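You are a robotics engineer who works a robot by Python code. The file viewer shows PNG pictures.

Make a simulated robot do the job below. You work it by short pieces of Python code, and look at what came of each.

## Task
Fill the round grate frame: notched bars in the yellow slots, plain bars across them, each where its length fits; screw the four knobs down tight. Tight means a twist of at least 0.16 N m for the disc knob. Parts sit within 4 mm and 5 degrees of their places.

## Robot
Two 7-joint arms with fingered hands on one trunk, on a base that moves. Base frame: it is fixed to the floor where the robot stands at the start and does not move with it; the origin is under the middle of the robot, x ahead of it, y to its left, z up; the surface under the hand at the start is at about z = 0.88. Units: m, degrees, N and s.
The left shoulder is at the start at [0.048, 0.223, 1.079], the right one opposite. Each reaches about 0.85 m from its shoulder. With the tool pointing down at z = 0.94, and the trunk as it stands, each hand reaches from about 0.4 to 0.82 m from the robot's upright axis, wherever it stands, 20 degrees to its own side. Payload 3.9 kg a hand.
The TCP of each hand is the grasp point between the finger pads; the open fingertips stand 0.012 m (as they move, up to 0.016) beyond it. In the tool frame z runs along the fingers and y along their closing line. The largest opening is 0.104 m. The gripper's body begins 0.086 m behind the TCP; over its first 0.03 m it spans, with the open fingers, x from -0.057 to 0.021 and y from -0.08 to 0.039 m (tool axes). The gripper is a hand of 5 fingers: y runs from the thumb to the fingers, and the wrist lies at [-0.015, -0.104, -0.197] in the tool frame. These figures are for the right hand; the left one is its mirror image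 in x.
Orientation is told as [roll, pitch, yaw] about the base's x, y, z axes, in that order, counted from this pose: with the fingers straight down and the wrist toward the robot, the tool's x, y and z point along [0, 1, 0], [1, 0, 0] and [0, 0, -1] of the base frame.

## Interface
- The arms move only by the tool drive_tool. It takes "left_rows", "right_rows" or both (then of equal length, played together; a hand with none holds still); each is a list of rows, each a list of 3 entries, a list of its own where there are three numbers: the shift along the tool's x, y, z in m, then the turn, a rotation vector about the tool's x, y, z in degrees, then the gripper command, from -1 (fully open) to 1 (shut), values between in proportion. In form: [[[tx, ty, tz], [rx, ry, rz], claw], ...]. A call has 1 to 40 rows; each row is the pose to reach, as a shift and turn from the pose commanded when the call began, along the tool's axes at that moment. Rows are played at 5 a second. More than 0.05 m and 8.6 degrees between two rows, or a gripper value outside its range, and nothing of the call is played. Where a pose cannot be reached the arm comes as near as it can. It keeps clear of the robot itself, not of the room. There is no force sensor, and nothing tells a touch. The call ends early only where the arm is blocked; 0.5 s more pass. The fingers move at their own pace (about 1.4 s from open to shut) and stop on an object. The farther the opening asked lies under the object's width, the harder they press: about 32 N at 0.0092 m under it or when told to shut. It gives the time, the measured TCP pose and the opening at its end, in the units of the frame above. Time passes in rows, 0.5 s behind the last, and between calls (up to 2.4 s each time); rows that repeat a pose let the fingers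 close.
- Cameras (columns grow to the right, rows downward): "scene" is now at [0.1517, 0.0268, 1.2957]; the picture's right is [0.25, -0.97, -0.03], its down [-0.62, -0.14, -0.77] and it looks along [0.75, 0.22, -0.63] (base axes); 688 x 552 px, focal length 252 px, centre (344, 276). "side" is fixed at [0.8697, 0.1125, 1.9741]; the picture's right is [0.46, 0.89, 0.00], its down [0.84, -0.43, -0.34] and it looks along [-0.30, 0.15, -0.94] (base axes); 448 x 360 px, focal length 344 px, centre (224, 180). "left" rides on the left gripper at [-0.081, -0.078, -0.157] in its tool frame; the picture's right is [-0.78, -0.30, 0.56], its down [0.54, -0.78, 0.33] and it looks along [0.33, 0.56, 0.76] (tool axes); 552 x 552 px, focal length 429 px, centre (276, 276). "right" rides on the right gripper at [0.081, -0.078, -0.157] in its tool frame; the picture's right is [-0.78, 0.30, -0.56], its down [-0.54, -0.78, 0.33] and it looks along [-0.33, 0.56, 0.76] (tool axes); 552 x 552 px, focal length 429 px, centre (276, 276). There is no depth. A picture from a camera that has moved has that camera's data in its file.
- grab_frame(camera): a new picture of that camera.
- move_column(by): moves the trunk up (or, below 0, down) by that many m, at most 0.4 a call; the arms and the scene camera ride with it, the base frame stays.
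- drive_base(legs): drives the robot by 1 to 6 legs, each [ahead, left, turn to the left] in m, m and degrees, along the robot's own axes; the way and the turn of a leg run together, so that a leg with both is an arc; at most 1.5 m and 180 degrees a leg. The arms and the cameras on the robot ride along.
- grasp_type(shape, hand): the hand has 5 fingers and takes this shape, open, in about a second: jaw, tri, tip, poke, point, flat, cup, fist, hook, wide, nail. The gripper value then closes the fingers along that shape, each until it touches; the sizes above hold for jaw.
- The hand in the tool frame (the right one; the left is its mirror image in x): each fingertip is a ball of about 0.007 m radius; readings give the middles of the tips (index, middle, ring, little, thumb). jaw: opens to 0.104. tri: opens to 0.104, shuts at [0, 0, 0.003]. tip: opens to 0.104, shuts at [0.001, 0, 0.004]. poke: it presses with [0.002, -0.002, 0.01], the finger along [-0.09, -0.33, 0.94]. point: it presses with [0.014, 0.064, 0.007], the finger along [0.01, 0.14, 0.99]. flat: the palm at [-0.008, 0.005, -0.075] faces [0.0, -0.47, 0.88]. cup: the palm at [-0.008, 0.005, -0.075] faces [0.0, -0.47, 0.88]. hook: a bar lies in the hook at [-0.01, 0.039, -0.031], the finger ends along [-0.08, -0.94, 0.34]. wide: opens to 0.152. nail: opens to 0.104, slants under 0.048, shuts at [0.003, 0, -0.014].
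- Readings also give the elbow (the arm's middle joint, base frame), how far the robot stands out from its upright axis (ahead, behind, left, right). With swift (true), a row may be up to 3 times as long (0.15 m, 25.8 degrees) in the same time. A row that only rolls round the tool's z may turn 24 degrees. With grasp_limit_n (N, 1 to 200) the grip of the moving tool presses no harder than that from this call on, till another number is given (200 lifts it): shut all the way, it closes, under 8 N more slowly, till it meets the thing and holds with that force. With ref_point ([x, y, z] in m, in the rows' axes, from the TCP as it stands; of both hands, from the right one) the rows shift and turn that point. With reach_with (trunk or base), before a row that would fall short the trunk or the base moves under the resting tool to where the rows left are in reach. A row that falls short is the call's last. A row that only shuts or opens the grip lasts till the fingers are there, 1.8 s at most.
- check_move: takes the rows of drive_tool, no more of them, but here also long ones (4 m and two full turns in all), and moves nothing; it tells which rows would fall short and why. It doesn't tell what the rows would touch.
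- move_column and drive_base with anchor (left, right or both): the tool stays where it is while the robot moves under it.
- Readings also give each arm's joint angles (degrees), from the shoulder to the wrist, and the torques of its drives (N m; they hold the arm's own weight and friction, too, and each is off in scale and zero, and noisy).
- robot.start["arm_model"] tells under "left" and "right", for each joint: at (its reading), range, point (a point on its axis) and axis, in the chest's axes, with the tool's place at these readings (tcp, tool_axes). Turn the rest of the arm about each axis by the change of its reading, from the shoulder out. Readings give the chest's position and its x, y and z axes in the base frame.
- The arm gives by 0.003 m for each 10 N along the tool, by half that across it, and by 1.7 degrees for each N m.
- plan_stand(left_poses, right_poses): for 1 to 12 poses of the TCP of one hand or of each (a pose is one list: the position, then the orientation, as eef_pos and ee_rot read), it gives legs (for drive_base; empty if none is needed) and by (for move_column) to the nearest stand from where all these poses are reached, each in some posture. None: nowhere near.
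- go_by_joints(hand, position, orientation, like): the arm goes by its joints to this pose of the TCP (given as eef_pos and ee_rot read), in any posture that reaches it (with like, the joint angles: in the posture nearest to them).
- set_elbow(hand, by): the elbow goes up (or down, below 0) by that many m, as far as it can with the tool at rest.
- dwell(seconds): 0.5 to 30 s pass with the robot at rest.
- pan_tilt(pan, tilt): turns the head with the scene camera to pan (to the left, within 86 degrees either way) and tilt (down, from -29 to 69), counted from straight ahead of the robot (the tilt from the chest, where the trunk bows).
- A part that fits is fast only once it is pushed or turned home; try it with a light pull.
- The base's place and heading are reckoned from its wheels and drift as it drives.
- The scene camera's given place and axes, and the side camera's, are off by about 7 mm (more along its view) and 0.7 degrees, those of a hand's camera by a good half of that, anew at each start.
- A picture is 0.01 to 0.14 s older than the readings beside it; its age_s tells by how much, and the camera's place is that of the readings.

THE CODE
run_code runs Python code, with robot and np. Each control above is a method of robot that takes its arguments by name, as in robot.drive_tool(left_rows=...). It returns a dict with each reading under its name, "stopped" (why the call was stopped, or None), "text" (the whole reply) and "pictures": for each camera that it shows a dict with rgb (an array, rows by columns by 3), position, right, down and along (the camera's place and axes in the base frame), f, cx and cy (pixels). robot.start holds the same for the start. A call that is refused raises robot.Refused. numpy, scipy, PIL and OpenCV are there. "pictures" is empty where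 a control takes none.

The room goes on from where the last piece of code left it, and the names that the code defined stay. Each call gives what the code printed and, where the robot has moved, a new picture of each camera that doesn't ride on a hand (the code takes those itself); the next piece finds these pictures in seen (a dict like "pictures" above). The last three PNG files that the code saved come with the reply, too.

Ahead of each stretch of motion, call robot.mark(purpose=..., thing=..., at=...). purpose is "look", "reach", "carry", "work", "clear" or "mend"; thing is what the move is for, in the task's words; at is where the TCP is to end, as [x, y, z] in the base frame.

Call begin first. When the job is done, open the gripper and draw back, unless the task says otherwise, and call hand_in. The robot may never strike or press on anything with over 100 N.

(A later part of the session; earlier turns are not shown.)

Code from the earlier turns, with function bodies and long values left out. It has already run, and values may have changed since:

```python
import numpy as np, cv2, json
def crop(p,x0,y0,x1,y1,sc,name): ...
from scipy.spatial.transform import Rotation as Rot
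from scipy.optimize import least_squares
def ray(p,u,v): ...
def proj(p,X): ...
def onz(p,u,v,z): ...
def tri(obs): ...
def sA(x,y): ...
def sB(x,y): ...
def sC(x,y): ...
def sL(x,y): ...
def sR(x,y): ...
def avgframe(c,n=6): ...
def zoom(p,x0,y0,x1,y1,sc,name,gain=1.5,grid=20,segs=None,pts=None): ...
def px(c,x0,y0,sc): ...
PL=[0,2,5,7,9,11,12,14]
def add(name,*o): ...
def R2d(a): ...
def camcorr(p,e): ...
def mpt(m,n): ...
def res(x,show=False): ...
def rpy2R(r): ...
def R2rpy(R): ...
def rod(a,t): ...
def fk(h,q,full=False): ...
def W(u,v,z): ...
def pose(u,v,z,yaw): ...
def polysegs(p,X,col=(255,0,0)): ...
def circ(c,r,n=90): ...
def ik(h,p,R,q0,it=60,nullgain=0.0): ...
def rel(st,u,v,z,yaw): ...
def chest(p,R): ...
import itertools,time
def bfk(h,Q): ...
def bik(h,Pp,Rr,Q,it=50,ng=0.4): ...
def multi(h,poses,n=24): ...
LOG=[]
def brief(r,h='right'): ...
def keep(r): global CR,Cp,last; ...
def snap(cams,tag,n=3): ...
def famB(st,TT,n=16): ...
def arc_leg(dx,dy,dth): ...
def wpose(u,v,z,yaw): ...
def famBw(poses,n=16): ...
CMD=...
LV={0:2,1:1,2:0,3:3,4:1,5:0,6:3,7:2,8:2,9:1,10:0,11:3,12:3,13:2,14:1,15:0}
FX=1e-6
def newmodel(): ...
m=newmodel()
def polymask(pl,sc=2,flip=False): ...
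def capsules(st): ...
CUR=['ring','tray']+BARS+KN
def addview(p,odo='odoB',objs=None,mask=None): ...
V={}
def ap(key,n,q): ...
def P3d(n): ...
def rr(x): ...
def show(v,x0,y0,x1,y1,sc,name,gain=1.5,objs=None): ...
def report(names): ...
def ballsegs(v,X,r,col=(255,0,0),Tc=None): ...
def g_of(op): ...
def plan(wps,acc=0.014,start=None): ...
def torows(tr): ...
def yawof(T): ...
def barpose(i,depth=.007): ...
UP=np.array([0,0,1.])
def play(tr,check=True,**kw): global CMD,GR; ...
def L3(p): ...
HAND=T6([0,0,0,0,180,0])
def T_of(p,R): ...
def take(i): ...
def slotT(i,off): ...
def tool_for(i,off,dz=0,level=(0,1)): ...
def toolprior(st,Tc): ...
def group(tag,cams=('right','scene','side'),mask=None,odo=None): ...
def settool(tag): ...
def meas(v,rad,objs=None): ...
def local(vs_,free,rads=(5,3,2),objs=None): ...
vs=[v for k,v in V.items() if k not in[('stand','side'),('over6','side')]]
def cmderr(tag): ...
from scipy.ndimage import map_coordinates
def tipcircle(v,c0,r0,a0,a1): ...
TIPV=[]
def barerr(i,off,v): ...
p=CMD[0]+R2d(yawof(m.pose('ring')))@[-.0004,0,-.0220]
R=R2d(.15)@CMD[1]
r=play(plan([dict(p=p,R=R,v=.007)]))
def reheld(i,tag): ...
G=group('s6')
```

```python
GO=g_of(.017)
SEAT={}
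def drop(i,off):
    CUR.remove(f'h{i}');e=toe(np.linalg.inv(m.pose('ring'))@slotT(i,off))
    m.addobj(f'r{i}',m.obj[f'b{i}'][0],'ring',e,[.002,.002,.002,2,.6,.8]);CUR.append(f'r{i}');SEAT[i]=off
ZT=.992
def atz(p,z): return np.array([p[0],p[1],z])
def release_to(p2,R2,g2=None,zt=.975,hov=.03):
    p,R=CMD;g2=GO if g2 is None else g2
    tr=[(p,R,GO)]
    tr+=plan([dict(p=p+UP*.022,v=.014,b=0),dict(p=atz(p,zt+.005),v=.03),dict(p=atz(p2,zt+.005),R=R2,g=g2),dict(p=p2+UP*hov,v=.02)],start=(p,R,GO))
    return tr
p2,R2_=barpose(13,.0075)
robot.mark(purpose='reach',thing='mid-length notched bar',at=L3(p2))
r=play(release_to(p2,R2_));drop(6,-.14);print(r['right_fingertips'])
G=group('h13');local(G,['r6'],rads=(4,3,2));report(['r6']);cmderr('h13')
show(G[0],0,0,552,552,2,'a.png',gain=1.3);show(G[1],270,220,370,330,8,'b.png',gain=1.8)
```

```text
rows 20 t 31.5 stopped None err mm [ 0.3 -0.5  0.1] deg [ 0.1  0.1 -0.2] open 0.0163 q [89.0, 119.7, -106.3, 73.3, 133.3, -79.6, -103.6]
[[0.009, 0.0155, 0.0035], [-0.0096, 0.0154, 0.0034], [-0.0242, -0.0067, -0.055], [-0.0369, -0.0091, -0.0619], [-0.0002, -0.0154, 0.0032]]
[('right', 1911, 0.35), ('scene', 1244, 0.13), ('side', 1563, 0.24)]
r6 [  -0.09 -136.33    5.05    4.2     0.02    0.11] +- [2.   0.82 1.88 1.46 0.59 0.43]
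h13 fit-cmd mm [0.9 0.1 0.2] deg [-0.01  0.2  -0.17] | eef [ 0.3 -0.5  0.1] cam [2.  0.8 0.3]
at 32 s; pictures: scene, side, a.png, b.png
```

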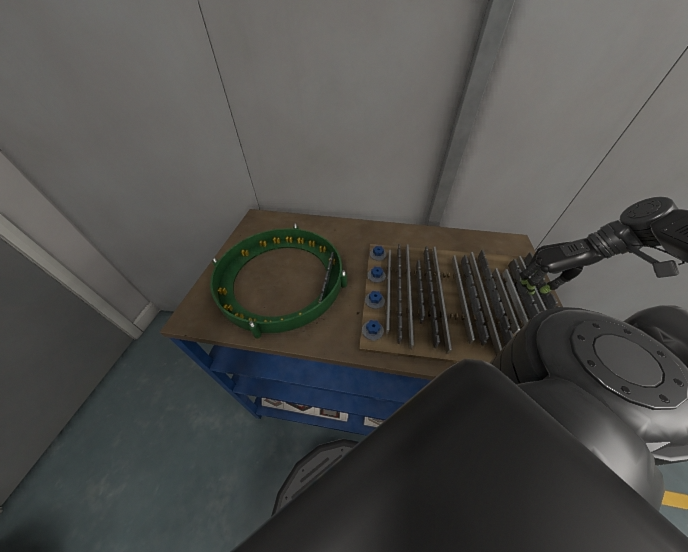

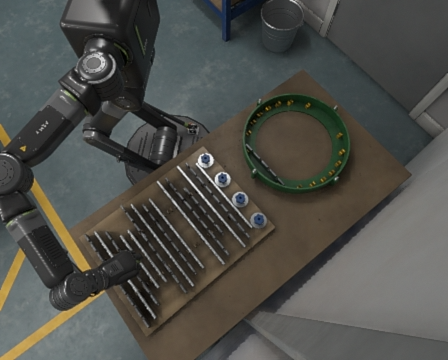

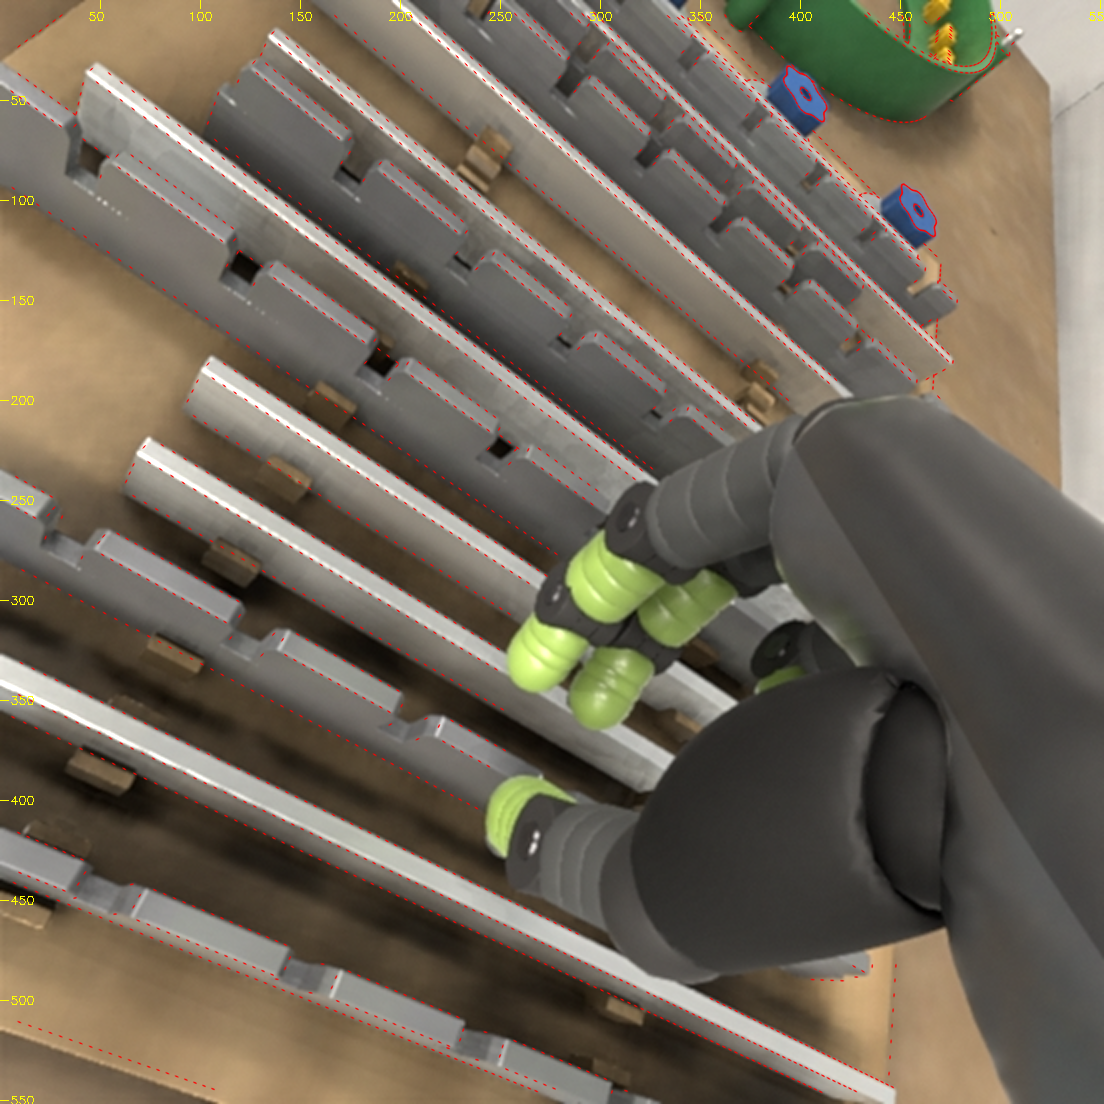

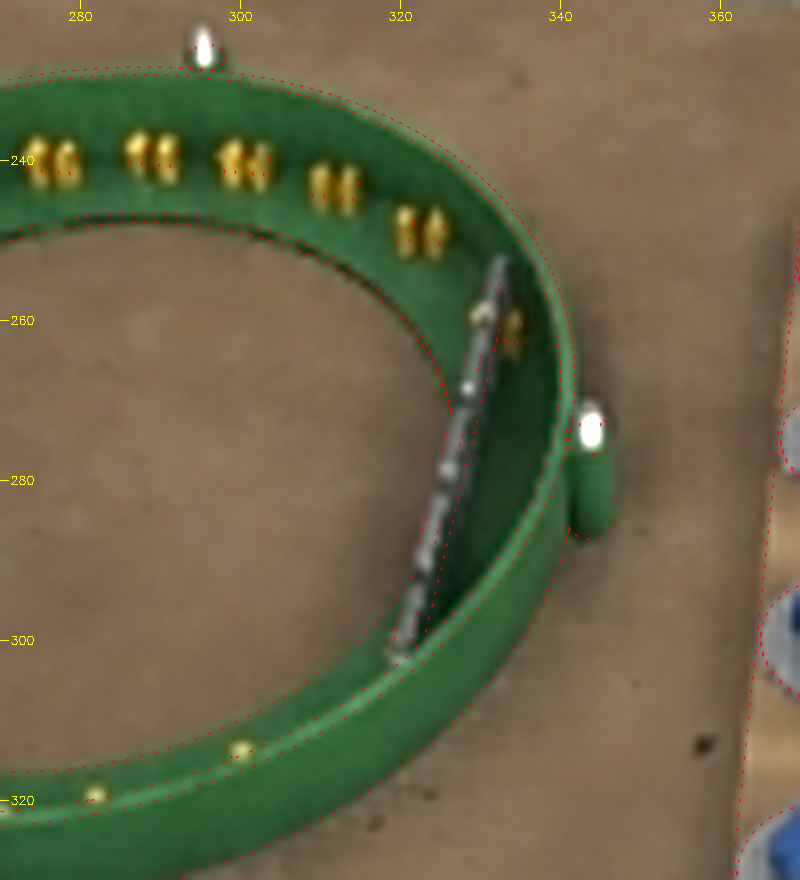

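```python
m.val['r6'][:]=m.mu['r6']
KEY=[v for k,v in V.items() if k[1]=='right' or k in[('start','left'),('up','left'),('start','scene'),('up','scene'),('over6','scene'),('start','side'),('c6','scene')]]
def glob(new=(),it=2):
    for v in new:
        if v not in KEY and all(v is not k for k in KEY):KEY.append(v)
    m.solve(KEY+TIPV,it=it,c=.6)
def glob(new=(),it=2):
    for v in new:
        if all(v is not k for k in KEY):KEY.append(v)
    m.solve(KEY+TIPV,it=it,c=.6)
t0=time.time();glob();meas(G[0],2.5);glob();print(time.time()-t0);report(['m_right','ring','tray','b13','b15']);cmderr('h13')
def take(i):
    Tb=np.linalg.inv(T_of(*CMD)@HAND)@m.pose(f'b{i}');e=toe(Tb);d=-e[2]-.0035
    m.addobj(f'p{i}',None,'hand',[e[0],-.0005,-.0035-.0007,-6.4,0,.2],[.0007,.0004,.0008,3,.6,1.5])
    m.addobj(f'h{i}',m.obj[f'b{i}'][0],f'p{i}',[0,0,-d,0,0,0],FX);CUR.remove(f'b{i}');CUR.append(f'h{i}')
def inhand(i): return T6(m.val[f'p{i}'])@T6(m.val[f'h{i}'])
def tool_for(i,off,dz=0,level=(1,1)):
    Tb=inhand(i);e2=toe(Tb);e2[3]*=level[0];e2[4]*=level[1];Tb2=T6(e2);a=np.array([0,0,.003,1]);Tb2[:3,3]+=(Tb@a-Tb2@a)[:3]
    T=slotT(i,off)@np.linalg.inv(HAND@Tb2);return T[:3,3]+UP*dz,T[:3,:3]
def pick_carry(i,off,name,depth=.0075,hov=.046,force=20):
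    global CMD
    pg,Rg=barpose(i,depth);c0=CMD
    tr=plan([dict(p=pg,R=Rg,v=.012)]);tr.append((pg,Rg,1.))
    robot.mark(purpose='reach',thing=name,at=L3(pg));r=play(tr,grasp_limit_n=force);print('tips',[r['right_fingertips'][j] for j in(0,1,4)])
    take(i);p,R=tool_for(i,off,hov)
    tr=plan([dict(p=pg+UP*.018,v=.012,b=0),dict(p=atz(pg,ZT),v=.03),dict(p=atz(p,ZT),R=R),dict(p=p,v=.018)])
    robot.mark(purpose='carry',thing=name,at=L3(p-UP*hov));r=play(tr);f=r['right_fingertips'];print('tips',[f[j] for j in(0,1,4)],r['right_joint torques'])
    m.mu[f'p{i}'][1]=m.val[f'p{i}'][1]=((f[0][1]+f[1][1])/2+f[4][1])/2
    return group(f'c{i}')
def fithover(i,off,G,extra=()):
    local(G[:1],[f'p{i}'],rads=(6,4));local(G,[f'p{i}']+list(extra),rads=(3,2));report([f'p{i}']+list(extra));cmderr(G[0]['tag']);return barerr(i,off,G[0])
G=pick_carry(13,-.10,'mid-length notched bar');fithover(13,-.10,G,['r6'])
show(G[0],0,0,552,552,2,'a.png',gain=1.4);show(G[1],260,200,380,330,8,'b.png',gain=1.8)
```

```text
20.65035057067871
m_right [-2.27 -4.92  9.14 -0.2   0.12  0.3 ] +- [0.26 0.27 0.72 0.04 0.04 0.05]
ring [516.15 549.34 882.21  -0.    -0.03  10.51] +- [0.4  0.47 0.61 0.03 0.03 0.06]
tray [604.09  37.28 895.67   0.04  -0.01  10.76] +- [0.39 0.65 0.62 0.03 0.03 0.05]
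b13 [   0.94 -151.78    0.     -0.83    0.      0.05] +- [0.19 0.49 0.   0.24 0.   0.05]
b15 [   0.92 -206.52    0.      0.1     0.      0.01] +- [0.21 0.49 0.   0.13 0.   0.04]
h13 fit-cmd mm [1.  0.2 0.4] deg [-0.05  0.17 -0.16] | eef [ 0.3 -0.5  0.1] cam [2.  0.8 0.3]
rows 4 t 33.7 stopped None err mm [-1.4 -1.4 -1.7] deg [ 0.1  0.1 -0.2] open 0.0 q [91.8, 118.4, -112.9, 71.5, 134.4, -76.8, -106.7]
tips [[0.0093, 0.0077, 0.0038], [-0.0093, 0.0078, 0.0049], [-0.0004, -0.0058, 0.0035]]
rows 21 t 39.0 stopped None err mm [-0.9  0.4 -0.2] deg [-0.3  0.1 -0.3] open 0.0 q [79.4, 63.3, -91.7, 99.7, 94.1, -37.2, -15.9]
tips [[0.0081, 0.0089, 0.0041], [-0.011, 0.0075, 0.0042], [0.0016, -0.0062, 0.0029]] [13.22, 2.76, 12.52, 0.26, 0.18, 1.1, 0.02]
[('right', 664, 0.27)]
[('right', 624, 0.16), ('scene', 943, 0.14), ('side', 1236, 0.24)]
p13 [-0.09  0.97 -4.41 -4.72  0.02 -0.91] +- [0.63 0.29 0.6  1.04 0.59 0.32]
r6 [   1.16 -140.41    5.31   -2.26   -0.67   -0.11] +- [0.47 0.55 0.78 0.95 0.47 0.12]
c13 fit-cmd mm [-0.2  0.8  1.1] deg [-0.27 -0.04 -0.22] | eef [-0.9  0.4 -0.2] cam [-0.1  0.2  1.8]
bar 13 vs seat: along -0.2 across 2.8 up 47.1 mm; lean 1.4 pitch 0.16 yaw -1.33; ends across 6.1 -0.4
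at 39 s; pictures: scene, side, a.png, b.png
```

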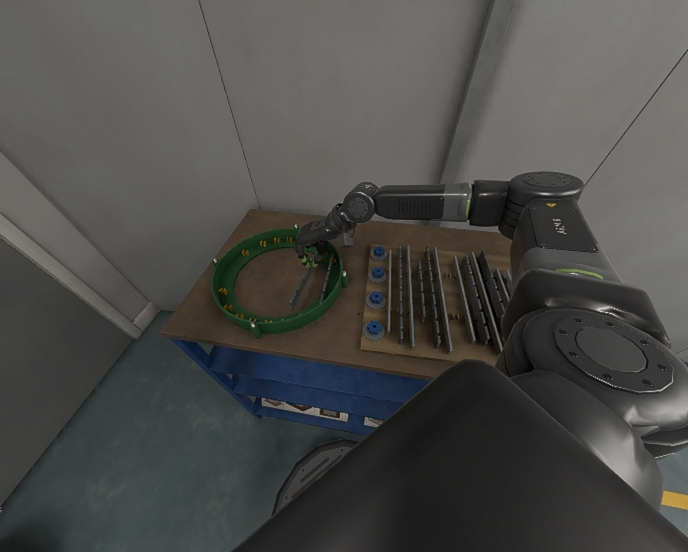

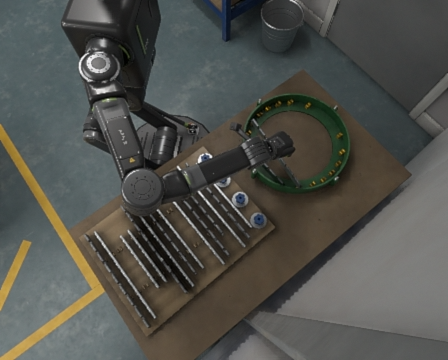

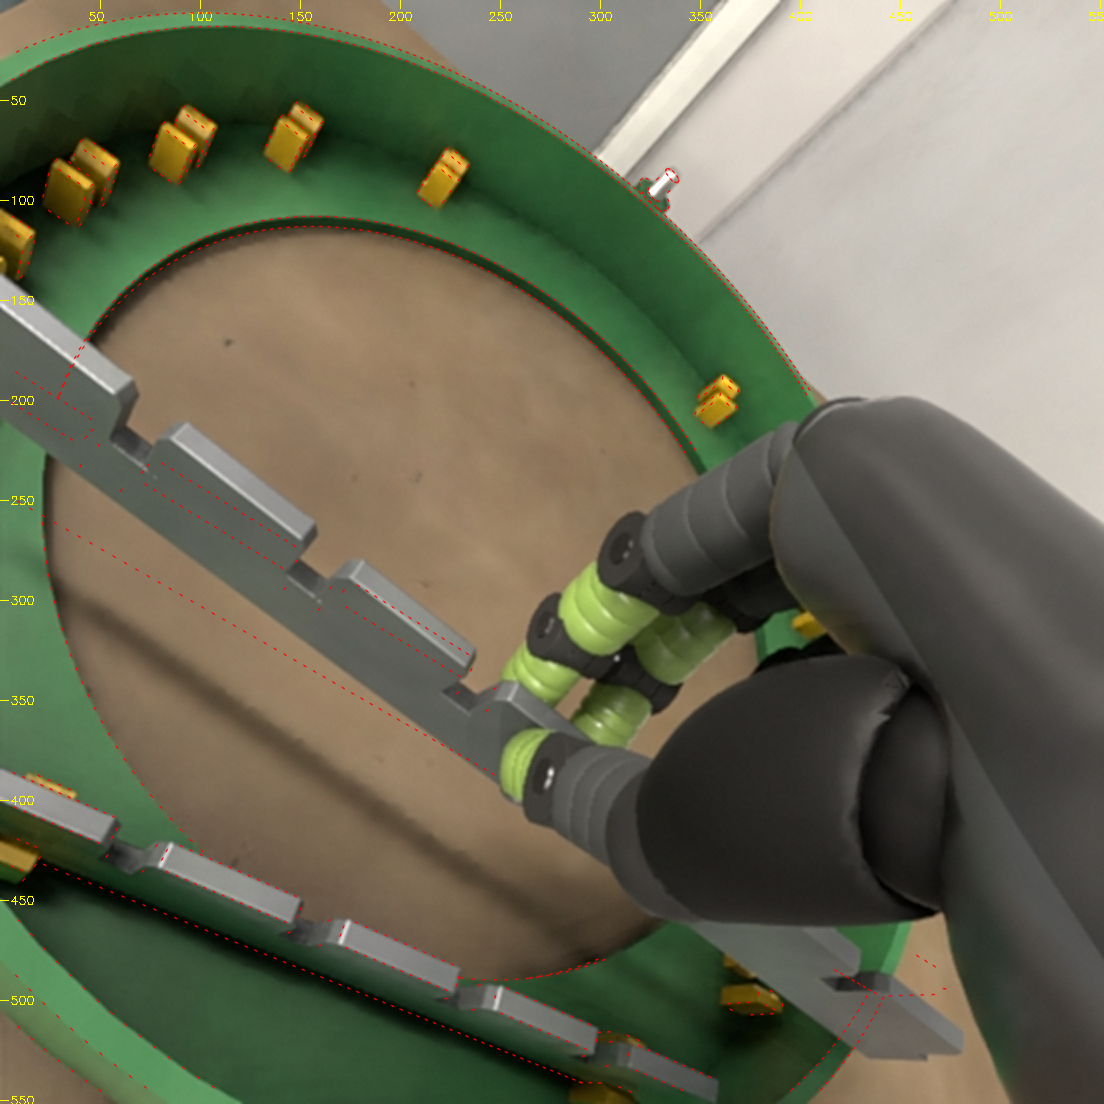

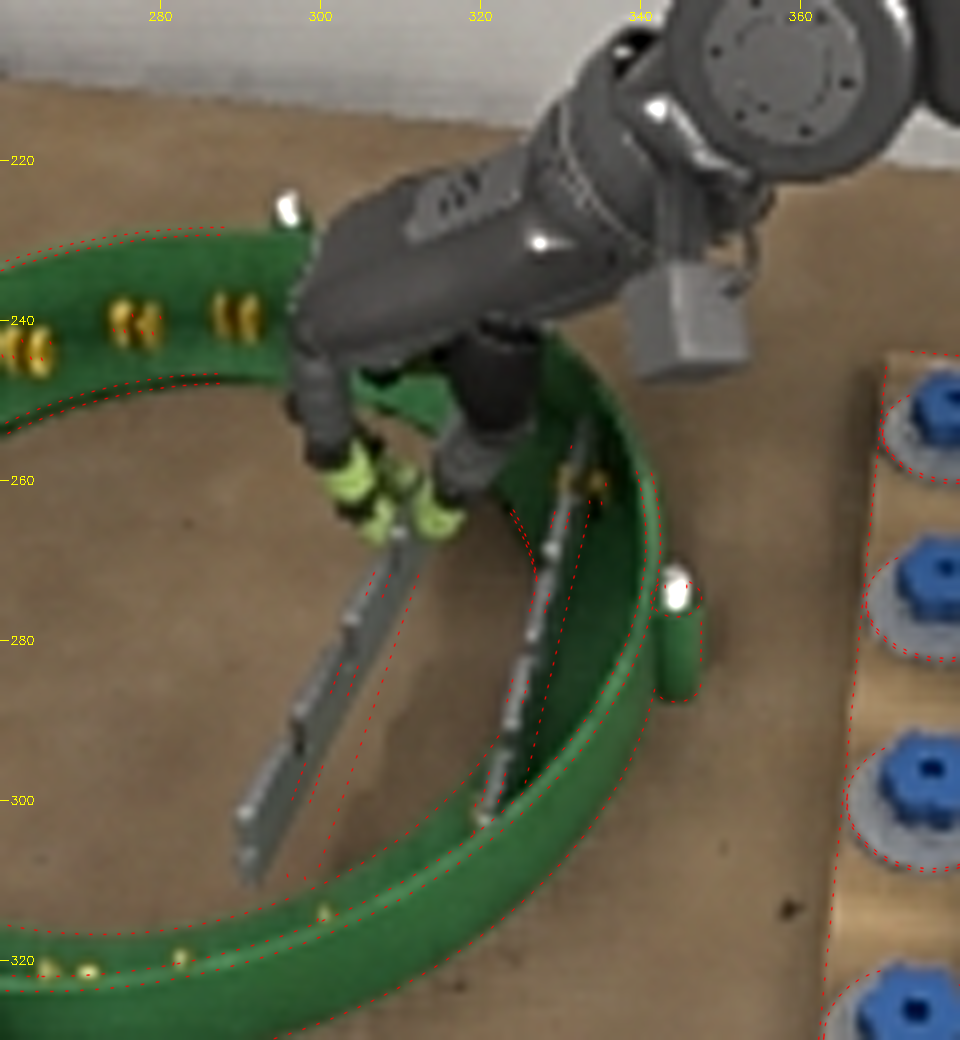

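```python
def coarse(i,v,yr=16):
    im=cv2.GaussianBlur(v['rgb'].astype(np.float32),(0,0),1.3)
    gx=cv2.Sobel(im,cv2.CV_32F,1,0)/8;gy=cv2.Sobel(im,cv2.CV_32F,0,1)/8
    t='P' if i in PL else 'N';h=m.sh('h'+t);L=m.sh(f'L{t}{LV[i]}');th=m.sh('th');xs=np.arange(-L+.004,L-.004,.002)
    top=xs if t=='P' else xs[np.abs((xs+.02)%.04-.02)<.013]
    X=np.array([[x,y,h] for x in top for y in(-th,th)]+[[x,-th,0] for x in xs])
    Tc=np.linalg.inv(m.pose('hand',v))@m.cam(v);e0=m.val[f'p{i}'].copy();res=[]
    for yw in np.arange(-yr,yr+.1,.5):
      for pt in(-3,-1.5,0,1.5,3):
        for dy in(-.0015,0,.0015):
          for ln in(-9,-5,-1,3):
            e=m.mu[f'p{i}'].copy();e[1]+=dy;e[3:]=ln,pt,yw;Tl=np.linalg.inv(T6(e)@T6(m.val[f'h{i}']))@Tc
            uv=m.prj(v,X,Tl);tg=m.prj(v,np.array([[0,0,h],[.05,0,h]]),Tl);tg=tg[1]-tg[0];tg/=np.linalg.norm(tg);u=uv.astype(int)
            k=(u[:,0]>2)&(u[:,0]<549)&(u[:,1]>2)&(u[:,1]<549);u=u[k];u=u[~v['mask'][u[:,1],u[:,0]]]
            g=np.linalg.norm(-tg[1]*gx[u[:,1],u[:,0]]+tg[0]*gy[u[:,1],u[:,0]],axis=1)
            res.append((np.minimum(g,12).mean()-.03*abs(pt),)+tuple(e))
    res.sort(reverse=True);m.val[f'p{i}'][:]=res[0][1:];m.mu[f'p{i}'][5]=res[0][6];m.sd[f'p{i}'][4:]=1.5,3
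    print('coarse',np.round(res[0],4))
def fithover(i,off,G,extra=(),search=True):
    if search:
        local(G[:1],[],rads=(4,),objs=[o for o in G[0]['objs'] if o!=f'h{i}']);coarse(i,G[0])
    local(G[:1],[f'p{i}'],rads=(4,3));local(G,[f'p{i}']+list(extra),rads=(3,2));report([f'p{i}']+list(extra));cmderr(G[0]['tag']);return barerr(i,off,G[0])
fithover(13,-.10,G,['r6'])
show(G[0],0,0,552,552,2,'a.png',gain=1.4);show(G[1],260,200,380,330,6,'b.png',gain=1.8)
q=avgframe('right',2);print(np.abs(q['rgb'].astype(float)-G[0]['rgb']).mean())
```

```text
[('right', 645, 0.18)]
coarse [10.0501  0.     -0.0005 -0.0042 -5.      0.     -7.5   ]
[('right', 831, 0.18)]
[('right', 799, 0.16), ('scene', 963, 0.14), ('side', 1254, 0.24)]
p13 [ 0.11  0.39 -5.35 -5.93 -0.8  -7.86] +- [0.33 0.22 0.39 0.24 0.26 0.14]
r6 [   1.12 -140.62    5.35   -2.59   -0.67   -0.12] +- [0.47 0.6  0.77 1.04 0.46 0.12]
c13 fit-cmd mm [-0.2  0.8  1.1] deg [-0.26 -0.03 -0.23] | eef [-0.9  0.4 -0.2] cam [-0.1  0.2  1.8]
bar 13 vs seat: along 0.0 across 1.8 up 46.0 mm; lean 0.1 pitch 0.08 yaw -8.33; ends across 22.2 -18.5
2.3070225530350768
at 39 s; pictures: a.png, b.png
```

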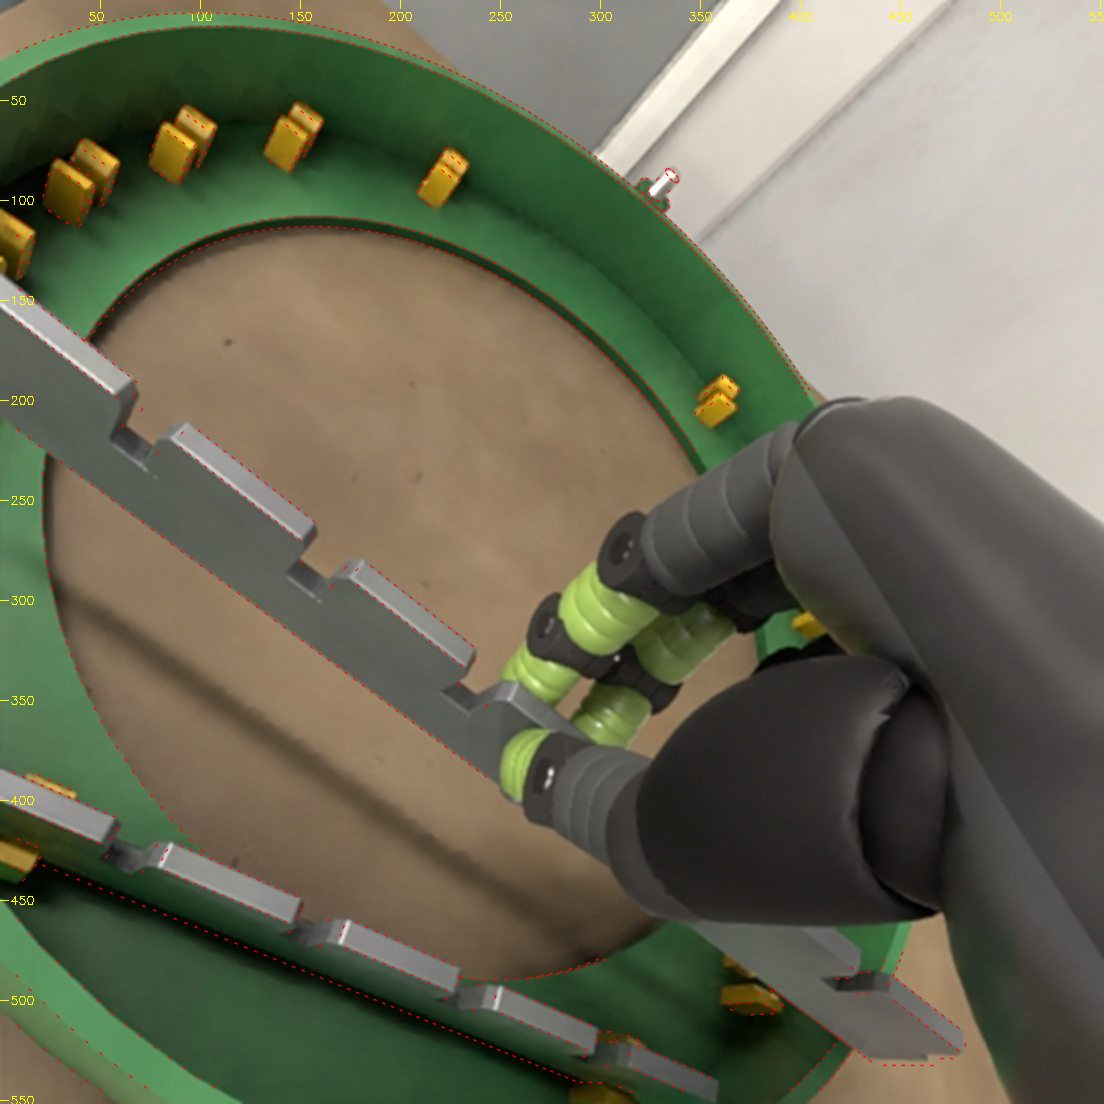

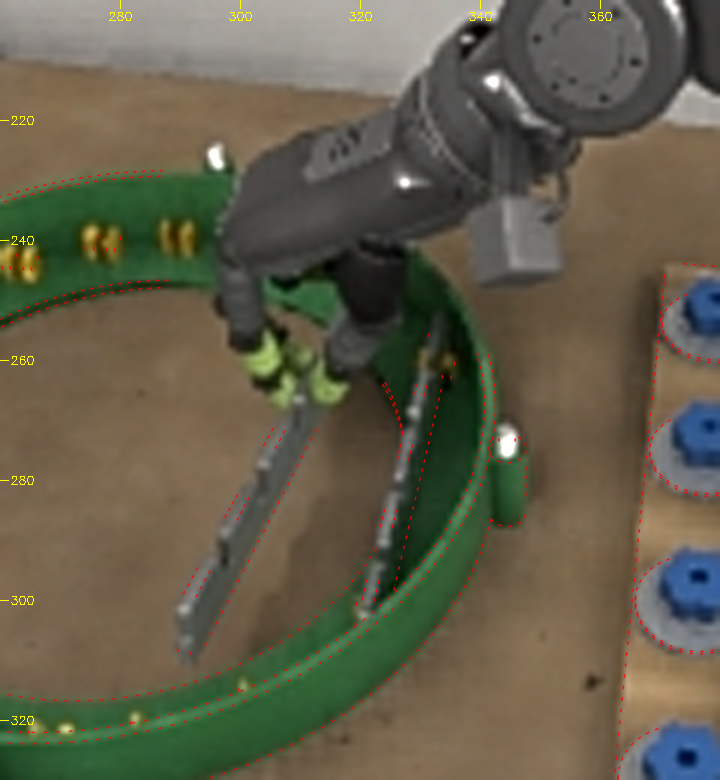

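```python
def reheld(i,tag):
    for k in('p','h'):
        old=f'{k}{i}';m.addobj(old+'_'+tag,m.obj[old][0],'hand' if k=='p' else f'p{i}_{tag}',m.val[old],m.sd[old],mu=m.mu[old])
    old=f'h{i}';nm=old+'_'+tag
    for v in m.views:
        if old in v['objs']:
            v['objs']=[nm if o==old else o for o in v['objs']]
            for q in v.get('ms',[]):
                if q['obj']==old:q['obj']=nm
Gold=G;reheld(13,'a');G=group('c13b');fithover(13,-.10,G,search=False)
d=np.abs(G[0]['rgb'].astype(float)-Gold[0]['rgb']).mean(2);zoom(np.repeat(np.clip(d*6,0,255).astype(np.uint8)[...,None],3,2),0,0,552,552,1,'a.png',gain=1,grid=0)
print(G[0]['position'],Gold[0]['position'])
```

```text
[('right', 834, 0.19)]
[('right', 794, 0.16), ('scene', 962, 0.15), ('side', 1258, 0.24)]
p13 [ 0.13  0.36 -5.33 -6.05 -0.68 -7.8 ] +- [0.34 0.22 0.4  0.23 0.25 0.13]
c13b fit-cmd mm [-0.2  0.8  1.1] deg [-0.26 -0.03 -0.22] | eef [-0.9  0.4 -0.2] cam [-0.1  0.2  1.8]
bar 13 vs seat: along 0.0 across 1.8 up 46.0 mm; lean 0.0 pitch 0.19 yaw -8.25; ends across 22.0 -18.4
[0.4703 0.3443 1.1095] [0.4703 0.3443 1.1095]
at 39 s; pictures: a.png
```

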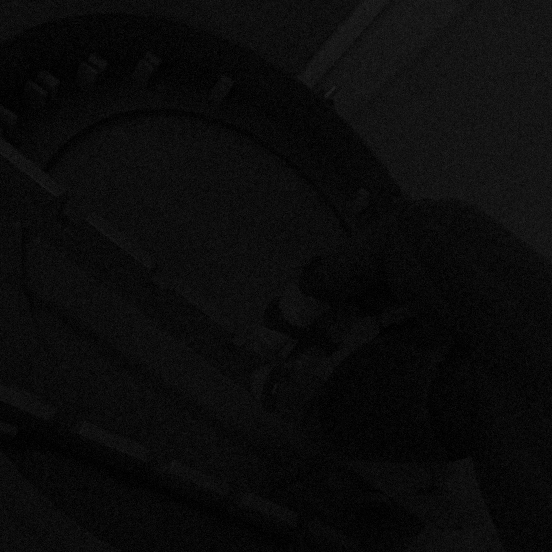

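```python
def corrected(i,off,v,dz,use_bias=.5):
    p,R=tool_for(i,off,dz);T=m.tool(v);c=v['state']['cmd']
    ep=T[:3,3]-c[0];er=Rot.from_matrix(T[:3,:3]@c[1].T).as_rotvec()
    return p-use_bias*ep*[1,1,0],Rot.from_rotvec(-use_bias*er).as_matrix()@R
p,R=corrected(13,-.10,G[0],.043)
robot.mark(purpose='carry',thing='mid-length notched bar',at=L3(p-UP*.043))
r=play(plan([dict(p=p,R=R,v=.014)]));print(r['right_fingertips'])
reheld(13,'b');G=group('d13');e=fithover(13,-.10,G,search=False)
show(G[0],0,100,552,552,2,'a.png',gain=1.4)
```

```text
rows 4 t 40.5 stopped None err mm [ 0.7 -0.8  0.5] deg [ 0.1  0.  -0.2] open 0.0 q [77.0, 62.4, -88.6, 95.7, 104.7, -40.8, -32.8]
[[0.0081, 0.0089, 0.0041], [-0.0112, 0.0072, 0.004], [-0.0252, -0.004, -0.0658], [-0.0369, -0.0057, -0.0716], [0.0003, -0.0057, 0.0027]]
[('right', 736, 0.2)]
[('right', 728, 0.19), ('scene', 953, 0.15), ('side', 1240, 0.24)]
p13 [ 0.08  0.25 -4.92 -5.85 -1.9  -6.18] +- [0.22 0.25 0.55 0.52 0.63 0.18]
d13 fit-cmd mm [-0.2  0.1  0. ] deg [ 0.22  0.07 -0.16] | eef [ 0.7 -0.8  0.5] cam [-0.1  1.5  0.9]
bar 13 vs seat: along 0.4 across -0.1 up 43.4 mm; lean 0.6 pitch -1.37 yaw 1.42; ends across -3.6 3.3
at 40 s; pictures: scene, side, a.png
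```

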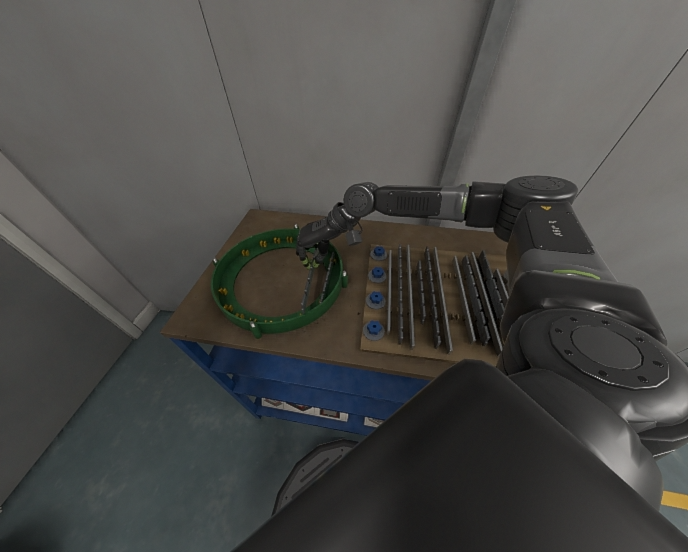

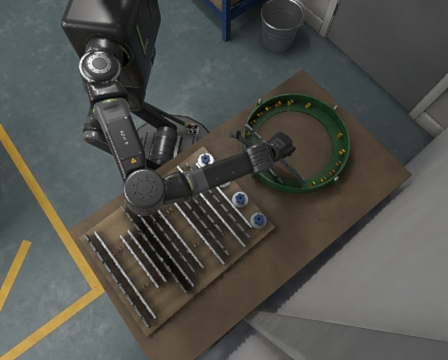

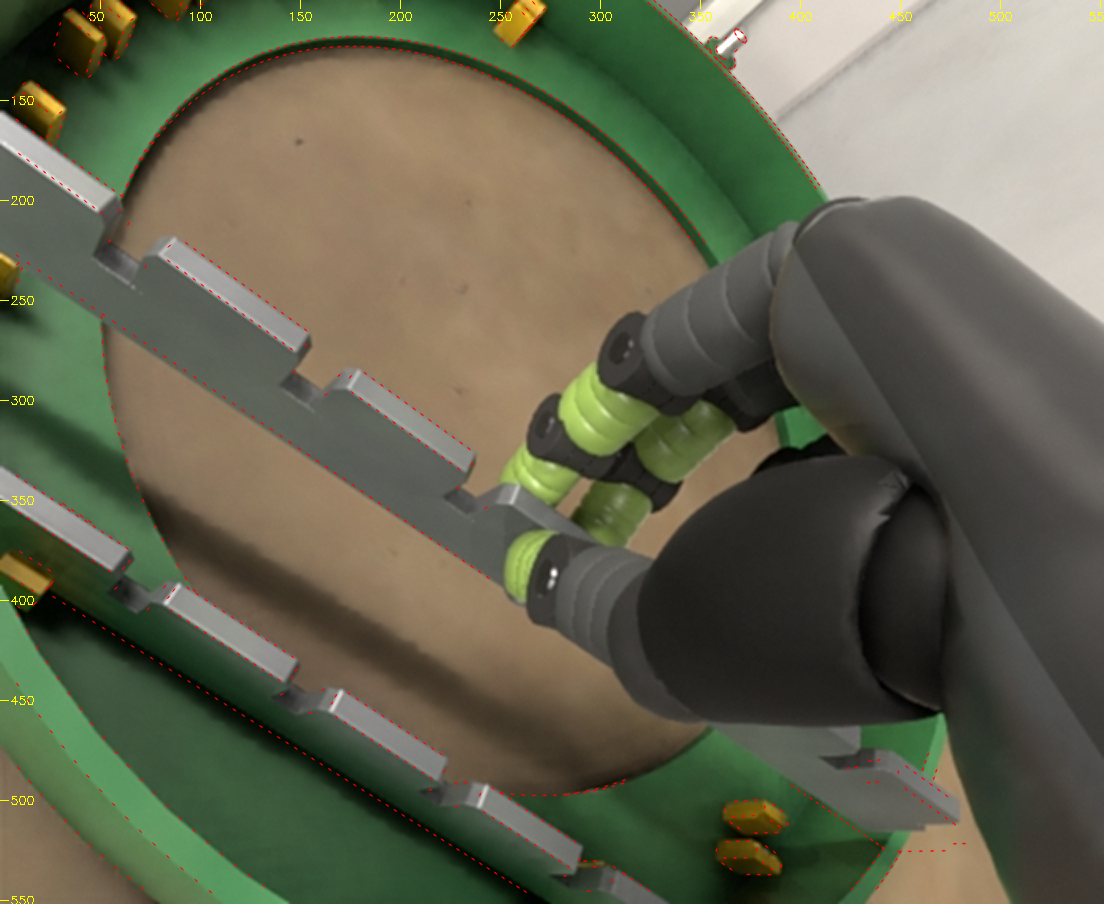

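```python
e=fithover(13,-.10,G,search=True)
show(G[0],0,100,552,552,2,'a.png',gain=1.4)
for l in LOG[-8:]:print(l['clock'],l['right_opening'],l['right_fingertips'][0],l['right_fingertips'][1],l['right_fingertips'][4],l['right_joint torques'])
```

```text
[('right', 695, 0.19)]
coarse [ 9.141   0.     -0.0005 -0.0042 -5.      3.     -3.5   ]
[('right', 856, 0.19)]
[('right', 833, 0.18), ('scene', 959, 0.15), ('side', 1241, 0.24)]
p13 [-0.24  0.57 -5.17 -7.28  0.37 -4.57] +- [0.22 0.2  0.41 0.24 0.21 0.1 ]
d13 fit-cmd mm [-0.2  0.1  0. ] deg [ 0.22  0.07 -0.17] | eef [ 0.7 -0.8  0.5] cam [-0.1  1.5  0.9]
bar 13 vs seat: along -0.8 across -0.4 up 43.2 mm; lean -0.8 pitch 0.70 yaw 3.27; ends across -8.4 7.6
18.9 0.0 [0.0099, 0.0044, 0.0047] [-0.0094, 0.0059, 0.0031] [0.0007, -0.009, 0.0018] [2.1, 0.78, 9.08, -0.11, 0.33, -0.2, -0.03]
23.1 0.0005 [0.0078, 0.0055, 0.0045] [-0.0085, 0.0076, 0.0028] [-0.0003, -0.0076, 0.002] [12.18, 2.05, 11.44, 0.13, 0.06, 0.85, 0.11]
24.1 0.0005 [0.0078, 0.0055, 0.0045] [-0.0085, 0.0076, 0.0028] [-0.0003, -0.0076, 0.002] [11.67, 4.22, 11.37, 0.33, 0.24, 1.02, 0.0]
25.4 0.0004 [0.0078, 0.0055, 0.0045] [-0.0085, 0.0076, 0.0028] [-0.0003, -0.0076, 0.002] [10.62, 4.57, 8.28, 0.27, -0.17, 0.36, -0.01]
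31.5 0.0163 [0.009, 0.0155, 0.0035] [-0.0096, 0.0154, 0.0034] [-0.0002, -0.0154, 0.0032] [-1.5, 0.31, 8.5, -0.5, 0.57, -0.31, -0.01]
33.7 0.0 [0.0093, 0.0077, 0.0038] [-0.0093, 0.0078, 0.0049] [-0.0004, -0.0058, 0.0035] [-0.58, 0.03, 8.68, -0.38, 0.55, -0.25, -0.05]
39.0 0.0 [0.0081, 0.0089, 0.0041] [-0.011, 0.0075, 0.0042] [0.0016, -0.0062, 0.0029] [13.22, 2.76, 12.52, 0.26, 0.18, 1.1, 0.02]
40.5 0.0 [0.0081, 0.0089, 0.0041] [-0.0112, 0.0072, 0.004] [0.0003, -0.0057, 0.0027] [13.5, 3.74, 11.87, 0.3, 0.41, 0.9, 0.07]
at 40 s; pictures: a.png
```

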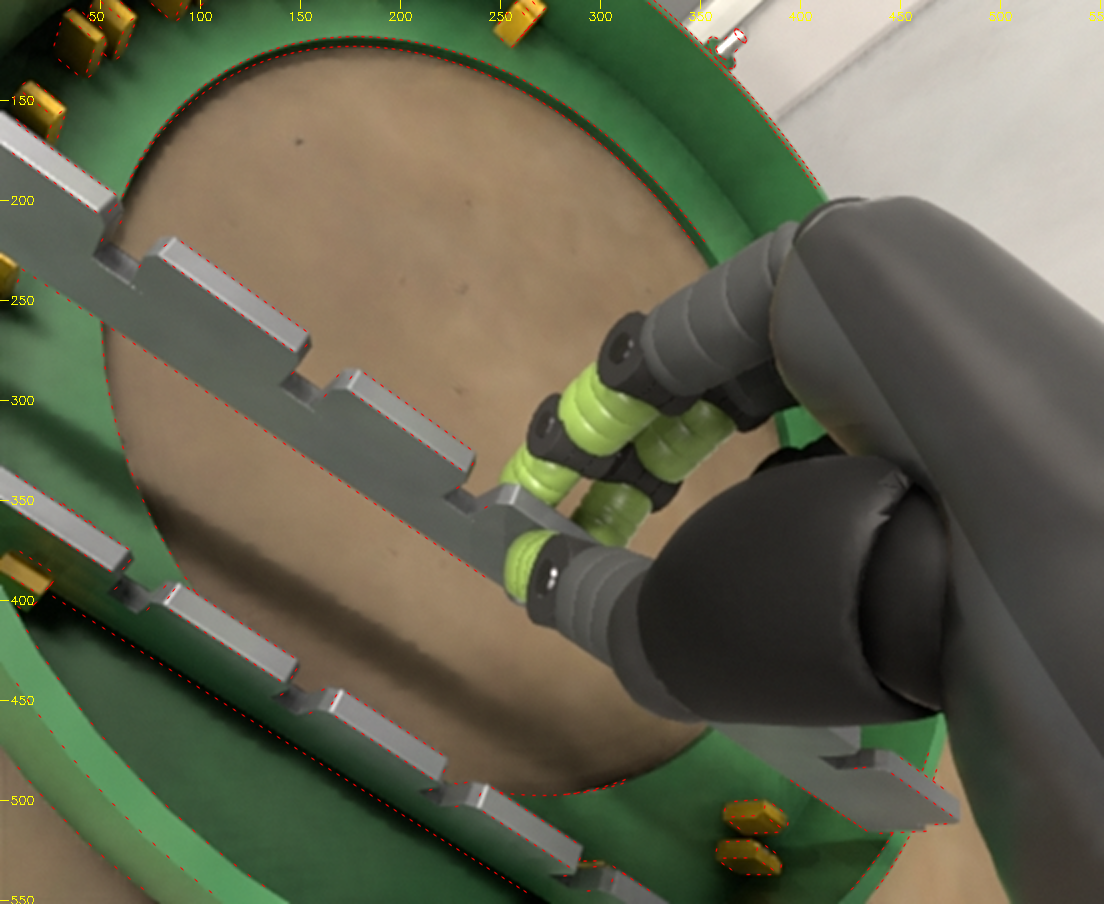

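```python
p,R=corrected(13,-.10,G[0],.0425)
r=play(plan([dict(p=p,R=R,v=.006)]));print(r['right_fingertips'])
reheld(13,'c');G=group('e13');e=fithover(13,-.10,G)
show(G[0],0,100,552,552,2,'a.png',gain=1.4)
```

```text
rows 4 t 41.8 stopped None err mm [-0.6 -0.2 -0.7] deg [-0.2 -0.2  0.2] open 0.0 q [77.2, 63.3, -89.6, 97.8, 100.1, -38.0, -27.0]
[[0.0075, 0.0075, 0.0043], [-0.0112, 0.0072, 0.004], [-0.0252, -0.004, -0.0658], [-0.0369, -0.0057, -0.0716], [-0.0008, -0.0061, 0.0026]]
[('right', 648, 0.17)]
coarse [ 9.2547  0.     -0.0005 -0.0042 -5.      3.     -1.    ]
[('right', 812, 0.18)]
[('right', 784, 0.16), ('scene', 962, 0.14), ('side', 1252, 0.24)]
p13 [ 0.01  0.4  -5.56 -7.29  1.14 -1.76] +- [0.21 0.2  0.43 0.28 0.22 0.11]
e13 fit-cmd mm [ 0.5  0.3 -0.2] deg [-0.1  -0.21  0.23] | eef [-0.6 -0.2 -0.7] cam [-0.5  1.2  0.9]
bar 13 vs seat: along 0.9 across -0.2 up 41.9 mm; lean -0.3 pitch 0.22 yaw 3.20; ends across -8.0 7.7
at 42 s; pictures: scene, side, a.png
```

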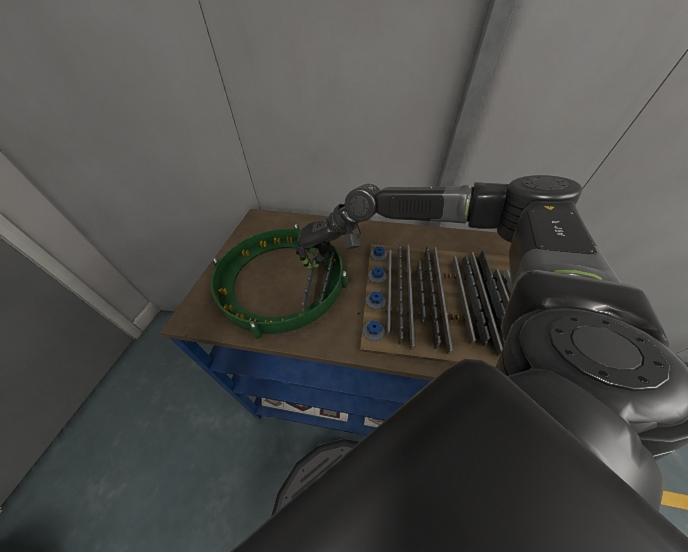

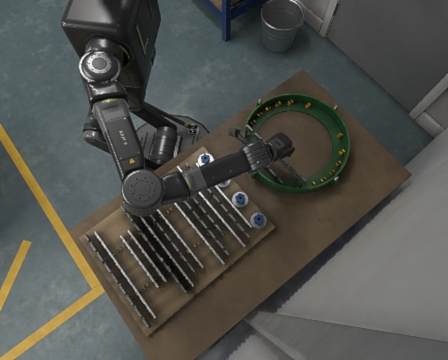

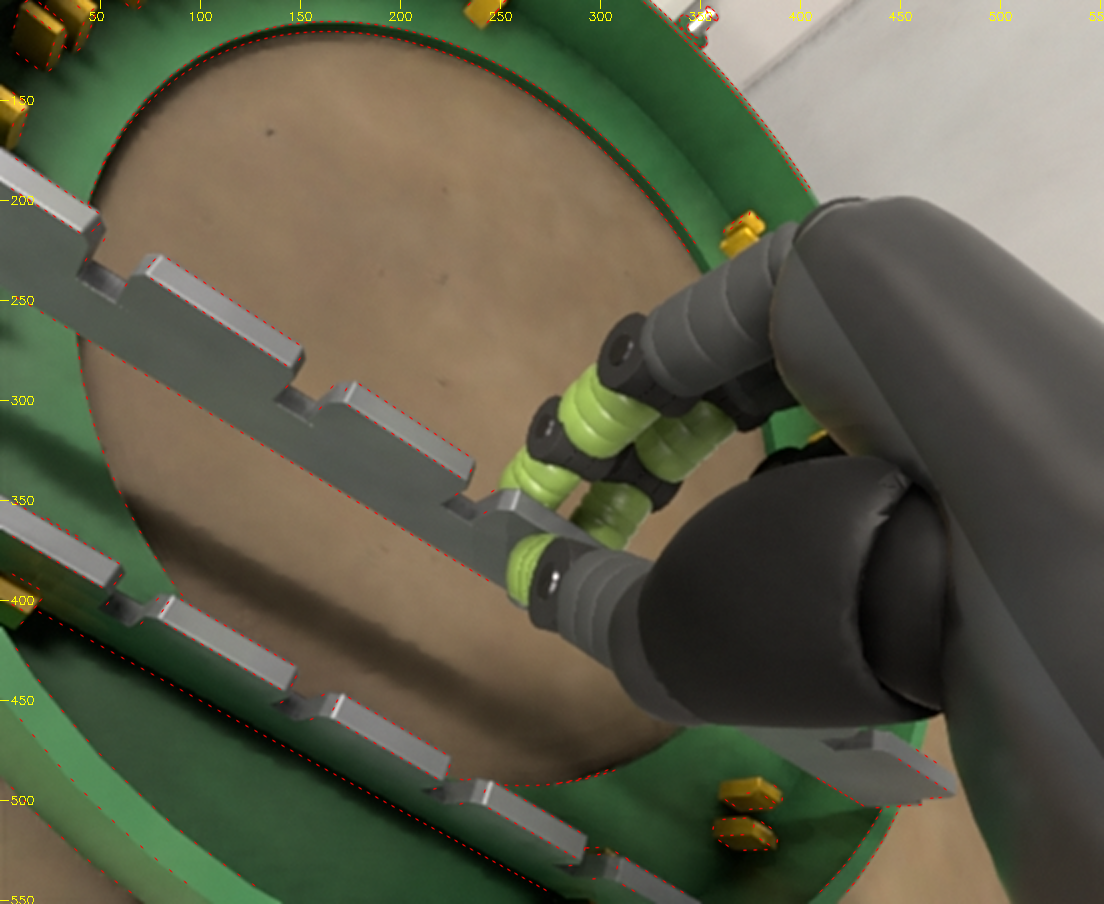

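```python
def dwell(t):
    r=keep(robot.dwell(seconds=t));LOG[-1]['cmd']=CMD;return r
r=dwell(1.5);print(r['clock'],r['right_fingertips'],r['right_eef_pos'],r['right_joint torques'])
reheld(13,'d');G=group('f13');e=fithover(13,-.10,G)
```

```text
43.3 [[0.008, 0.0057, 0.0038], [-0.0084, 0.0087, 0.0033], [-0.0252, -0.004, -0.0658], [-0.0369, -0.0057, -0.0716], [-0.0025, -0.0067, 0.0032]] [0.5342, 0.4495, 0.9567] [13.25, 3.07, 11.72, 0.58, 0.24, 1.03, 0.08]
[('right', 649, 0.17)]
coarse [ 8.7265  0.     -0.0005 -0.0042 -5.      3.     10.5   ]
[('right', 787, 0.17)]
[('right', 756, 0.14), ('scene', 934, 0.14), ('side', 1254, 0.24)]
p13 [ 0.94 -0.02 -6.3  -7.55 -0.36  8.9 ] +- [0.17 0.22 0.6  0.3  0.72 0.28]
f13 fit-cmd mm [ 0.2  0.1 -0.3] deg [-0.07 -0.22  0.27] | eef [-0.7 -0.3 -0.8] cam [-0.7  1.2  0.8]
bar 13 vs seat: along 2.6 across -0.4 up 41.1 mm; lean -0.8 pitch -2.56 yaw 13.64; ends across -33.8 32.9
at 43 s; pictures: scene, side
```

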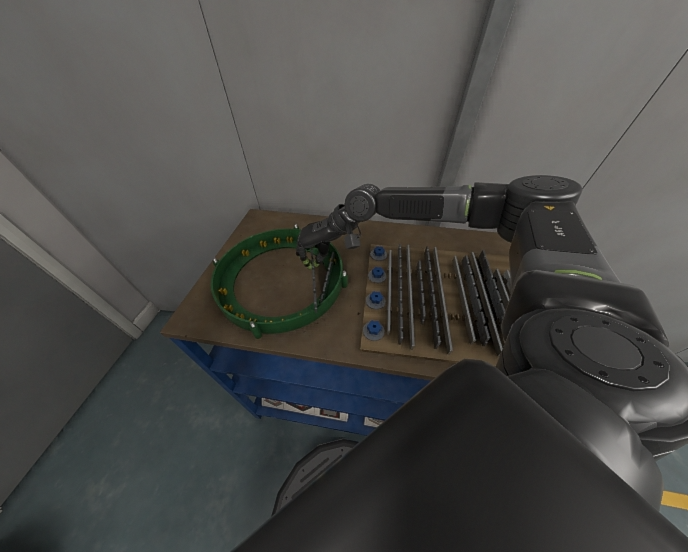

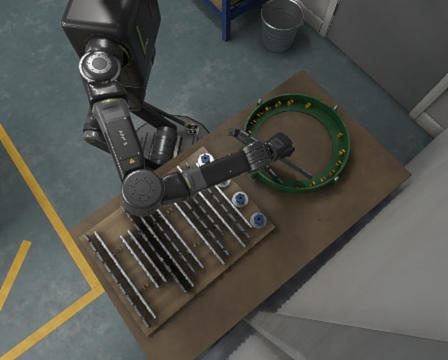

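```python
fr=[robot.grab_frame(camera='right')['pictures']['right'] for i in range(6)];print([f['age_s'] for f in fr],[round(float(np.abs(f['rgb'].astype(float)-fr[0]['rgb']).mean()),2) for f in fr])
show(G[0],0,100,552,552,2,'a.png',gain=1.4)
ims=[V[t,'right']['rgb'][290:430,220:360] for t in('c6','c13','d13','e13','f13')]+[V['g6','right']['rgb'][290:430,220:360]]
im=np.vstack([np.hstack(ims[:3]),np.hstack(ims[3:])]);zoom(im,0,0,420,280,3,'b.png',gain=1.5,grid=0)
```

```text
[0.049, 0.049, 0.049, 0.049, 0.049, 0.049] [0.0, 4.31, 4.39, 4.54, 0.91, 2.39]
at 43 s; pictures: a.png, b.png
```

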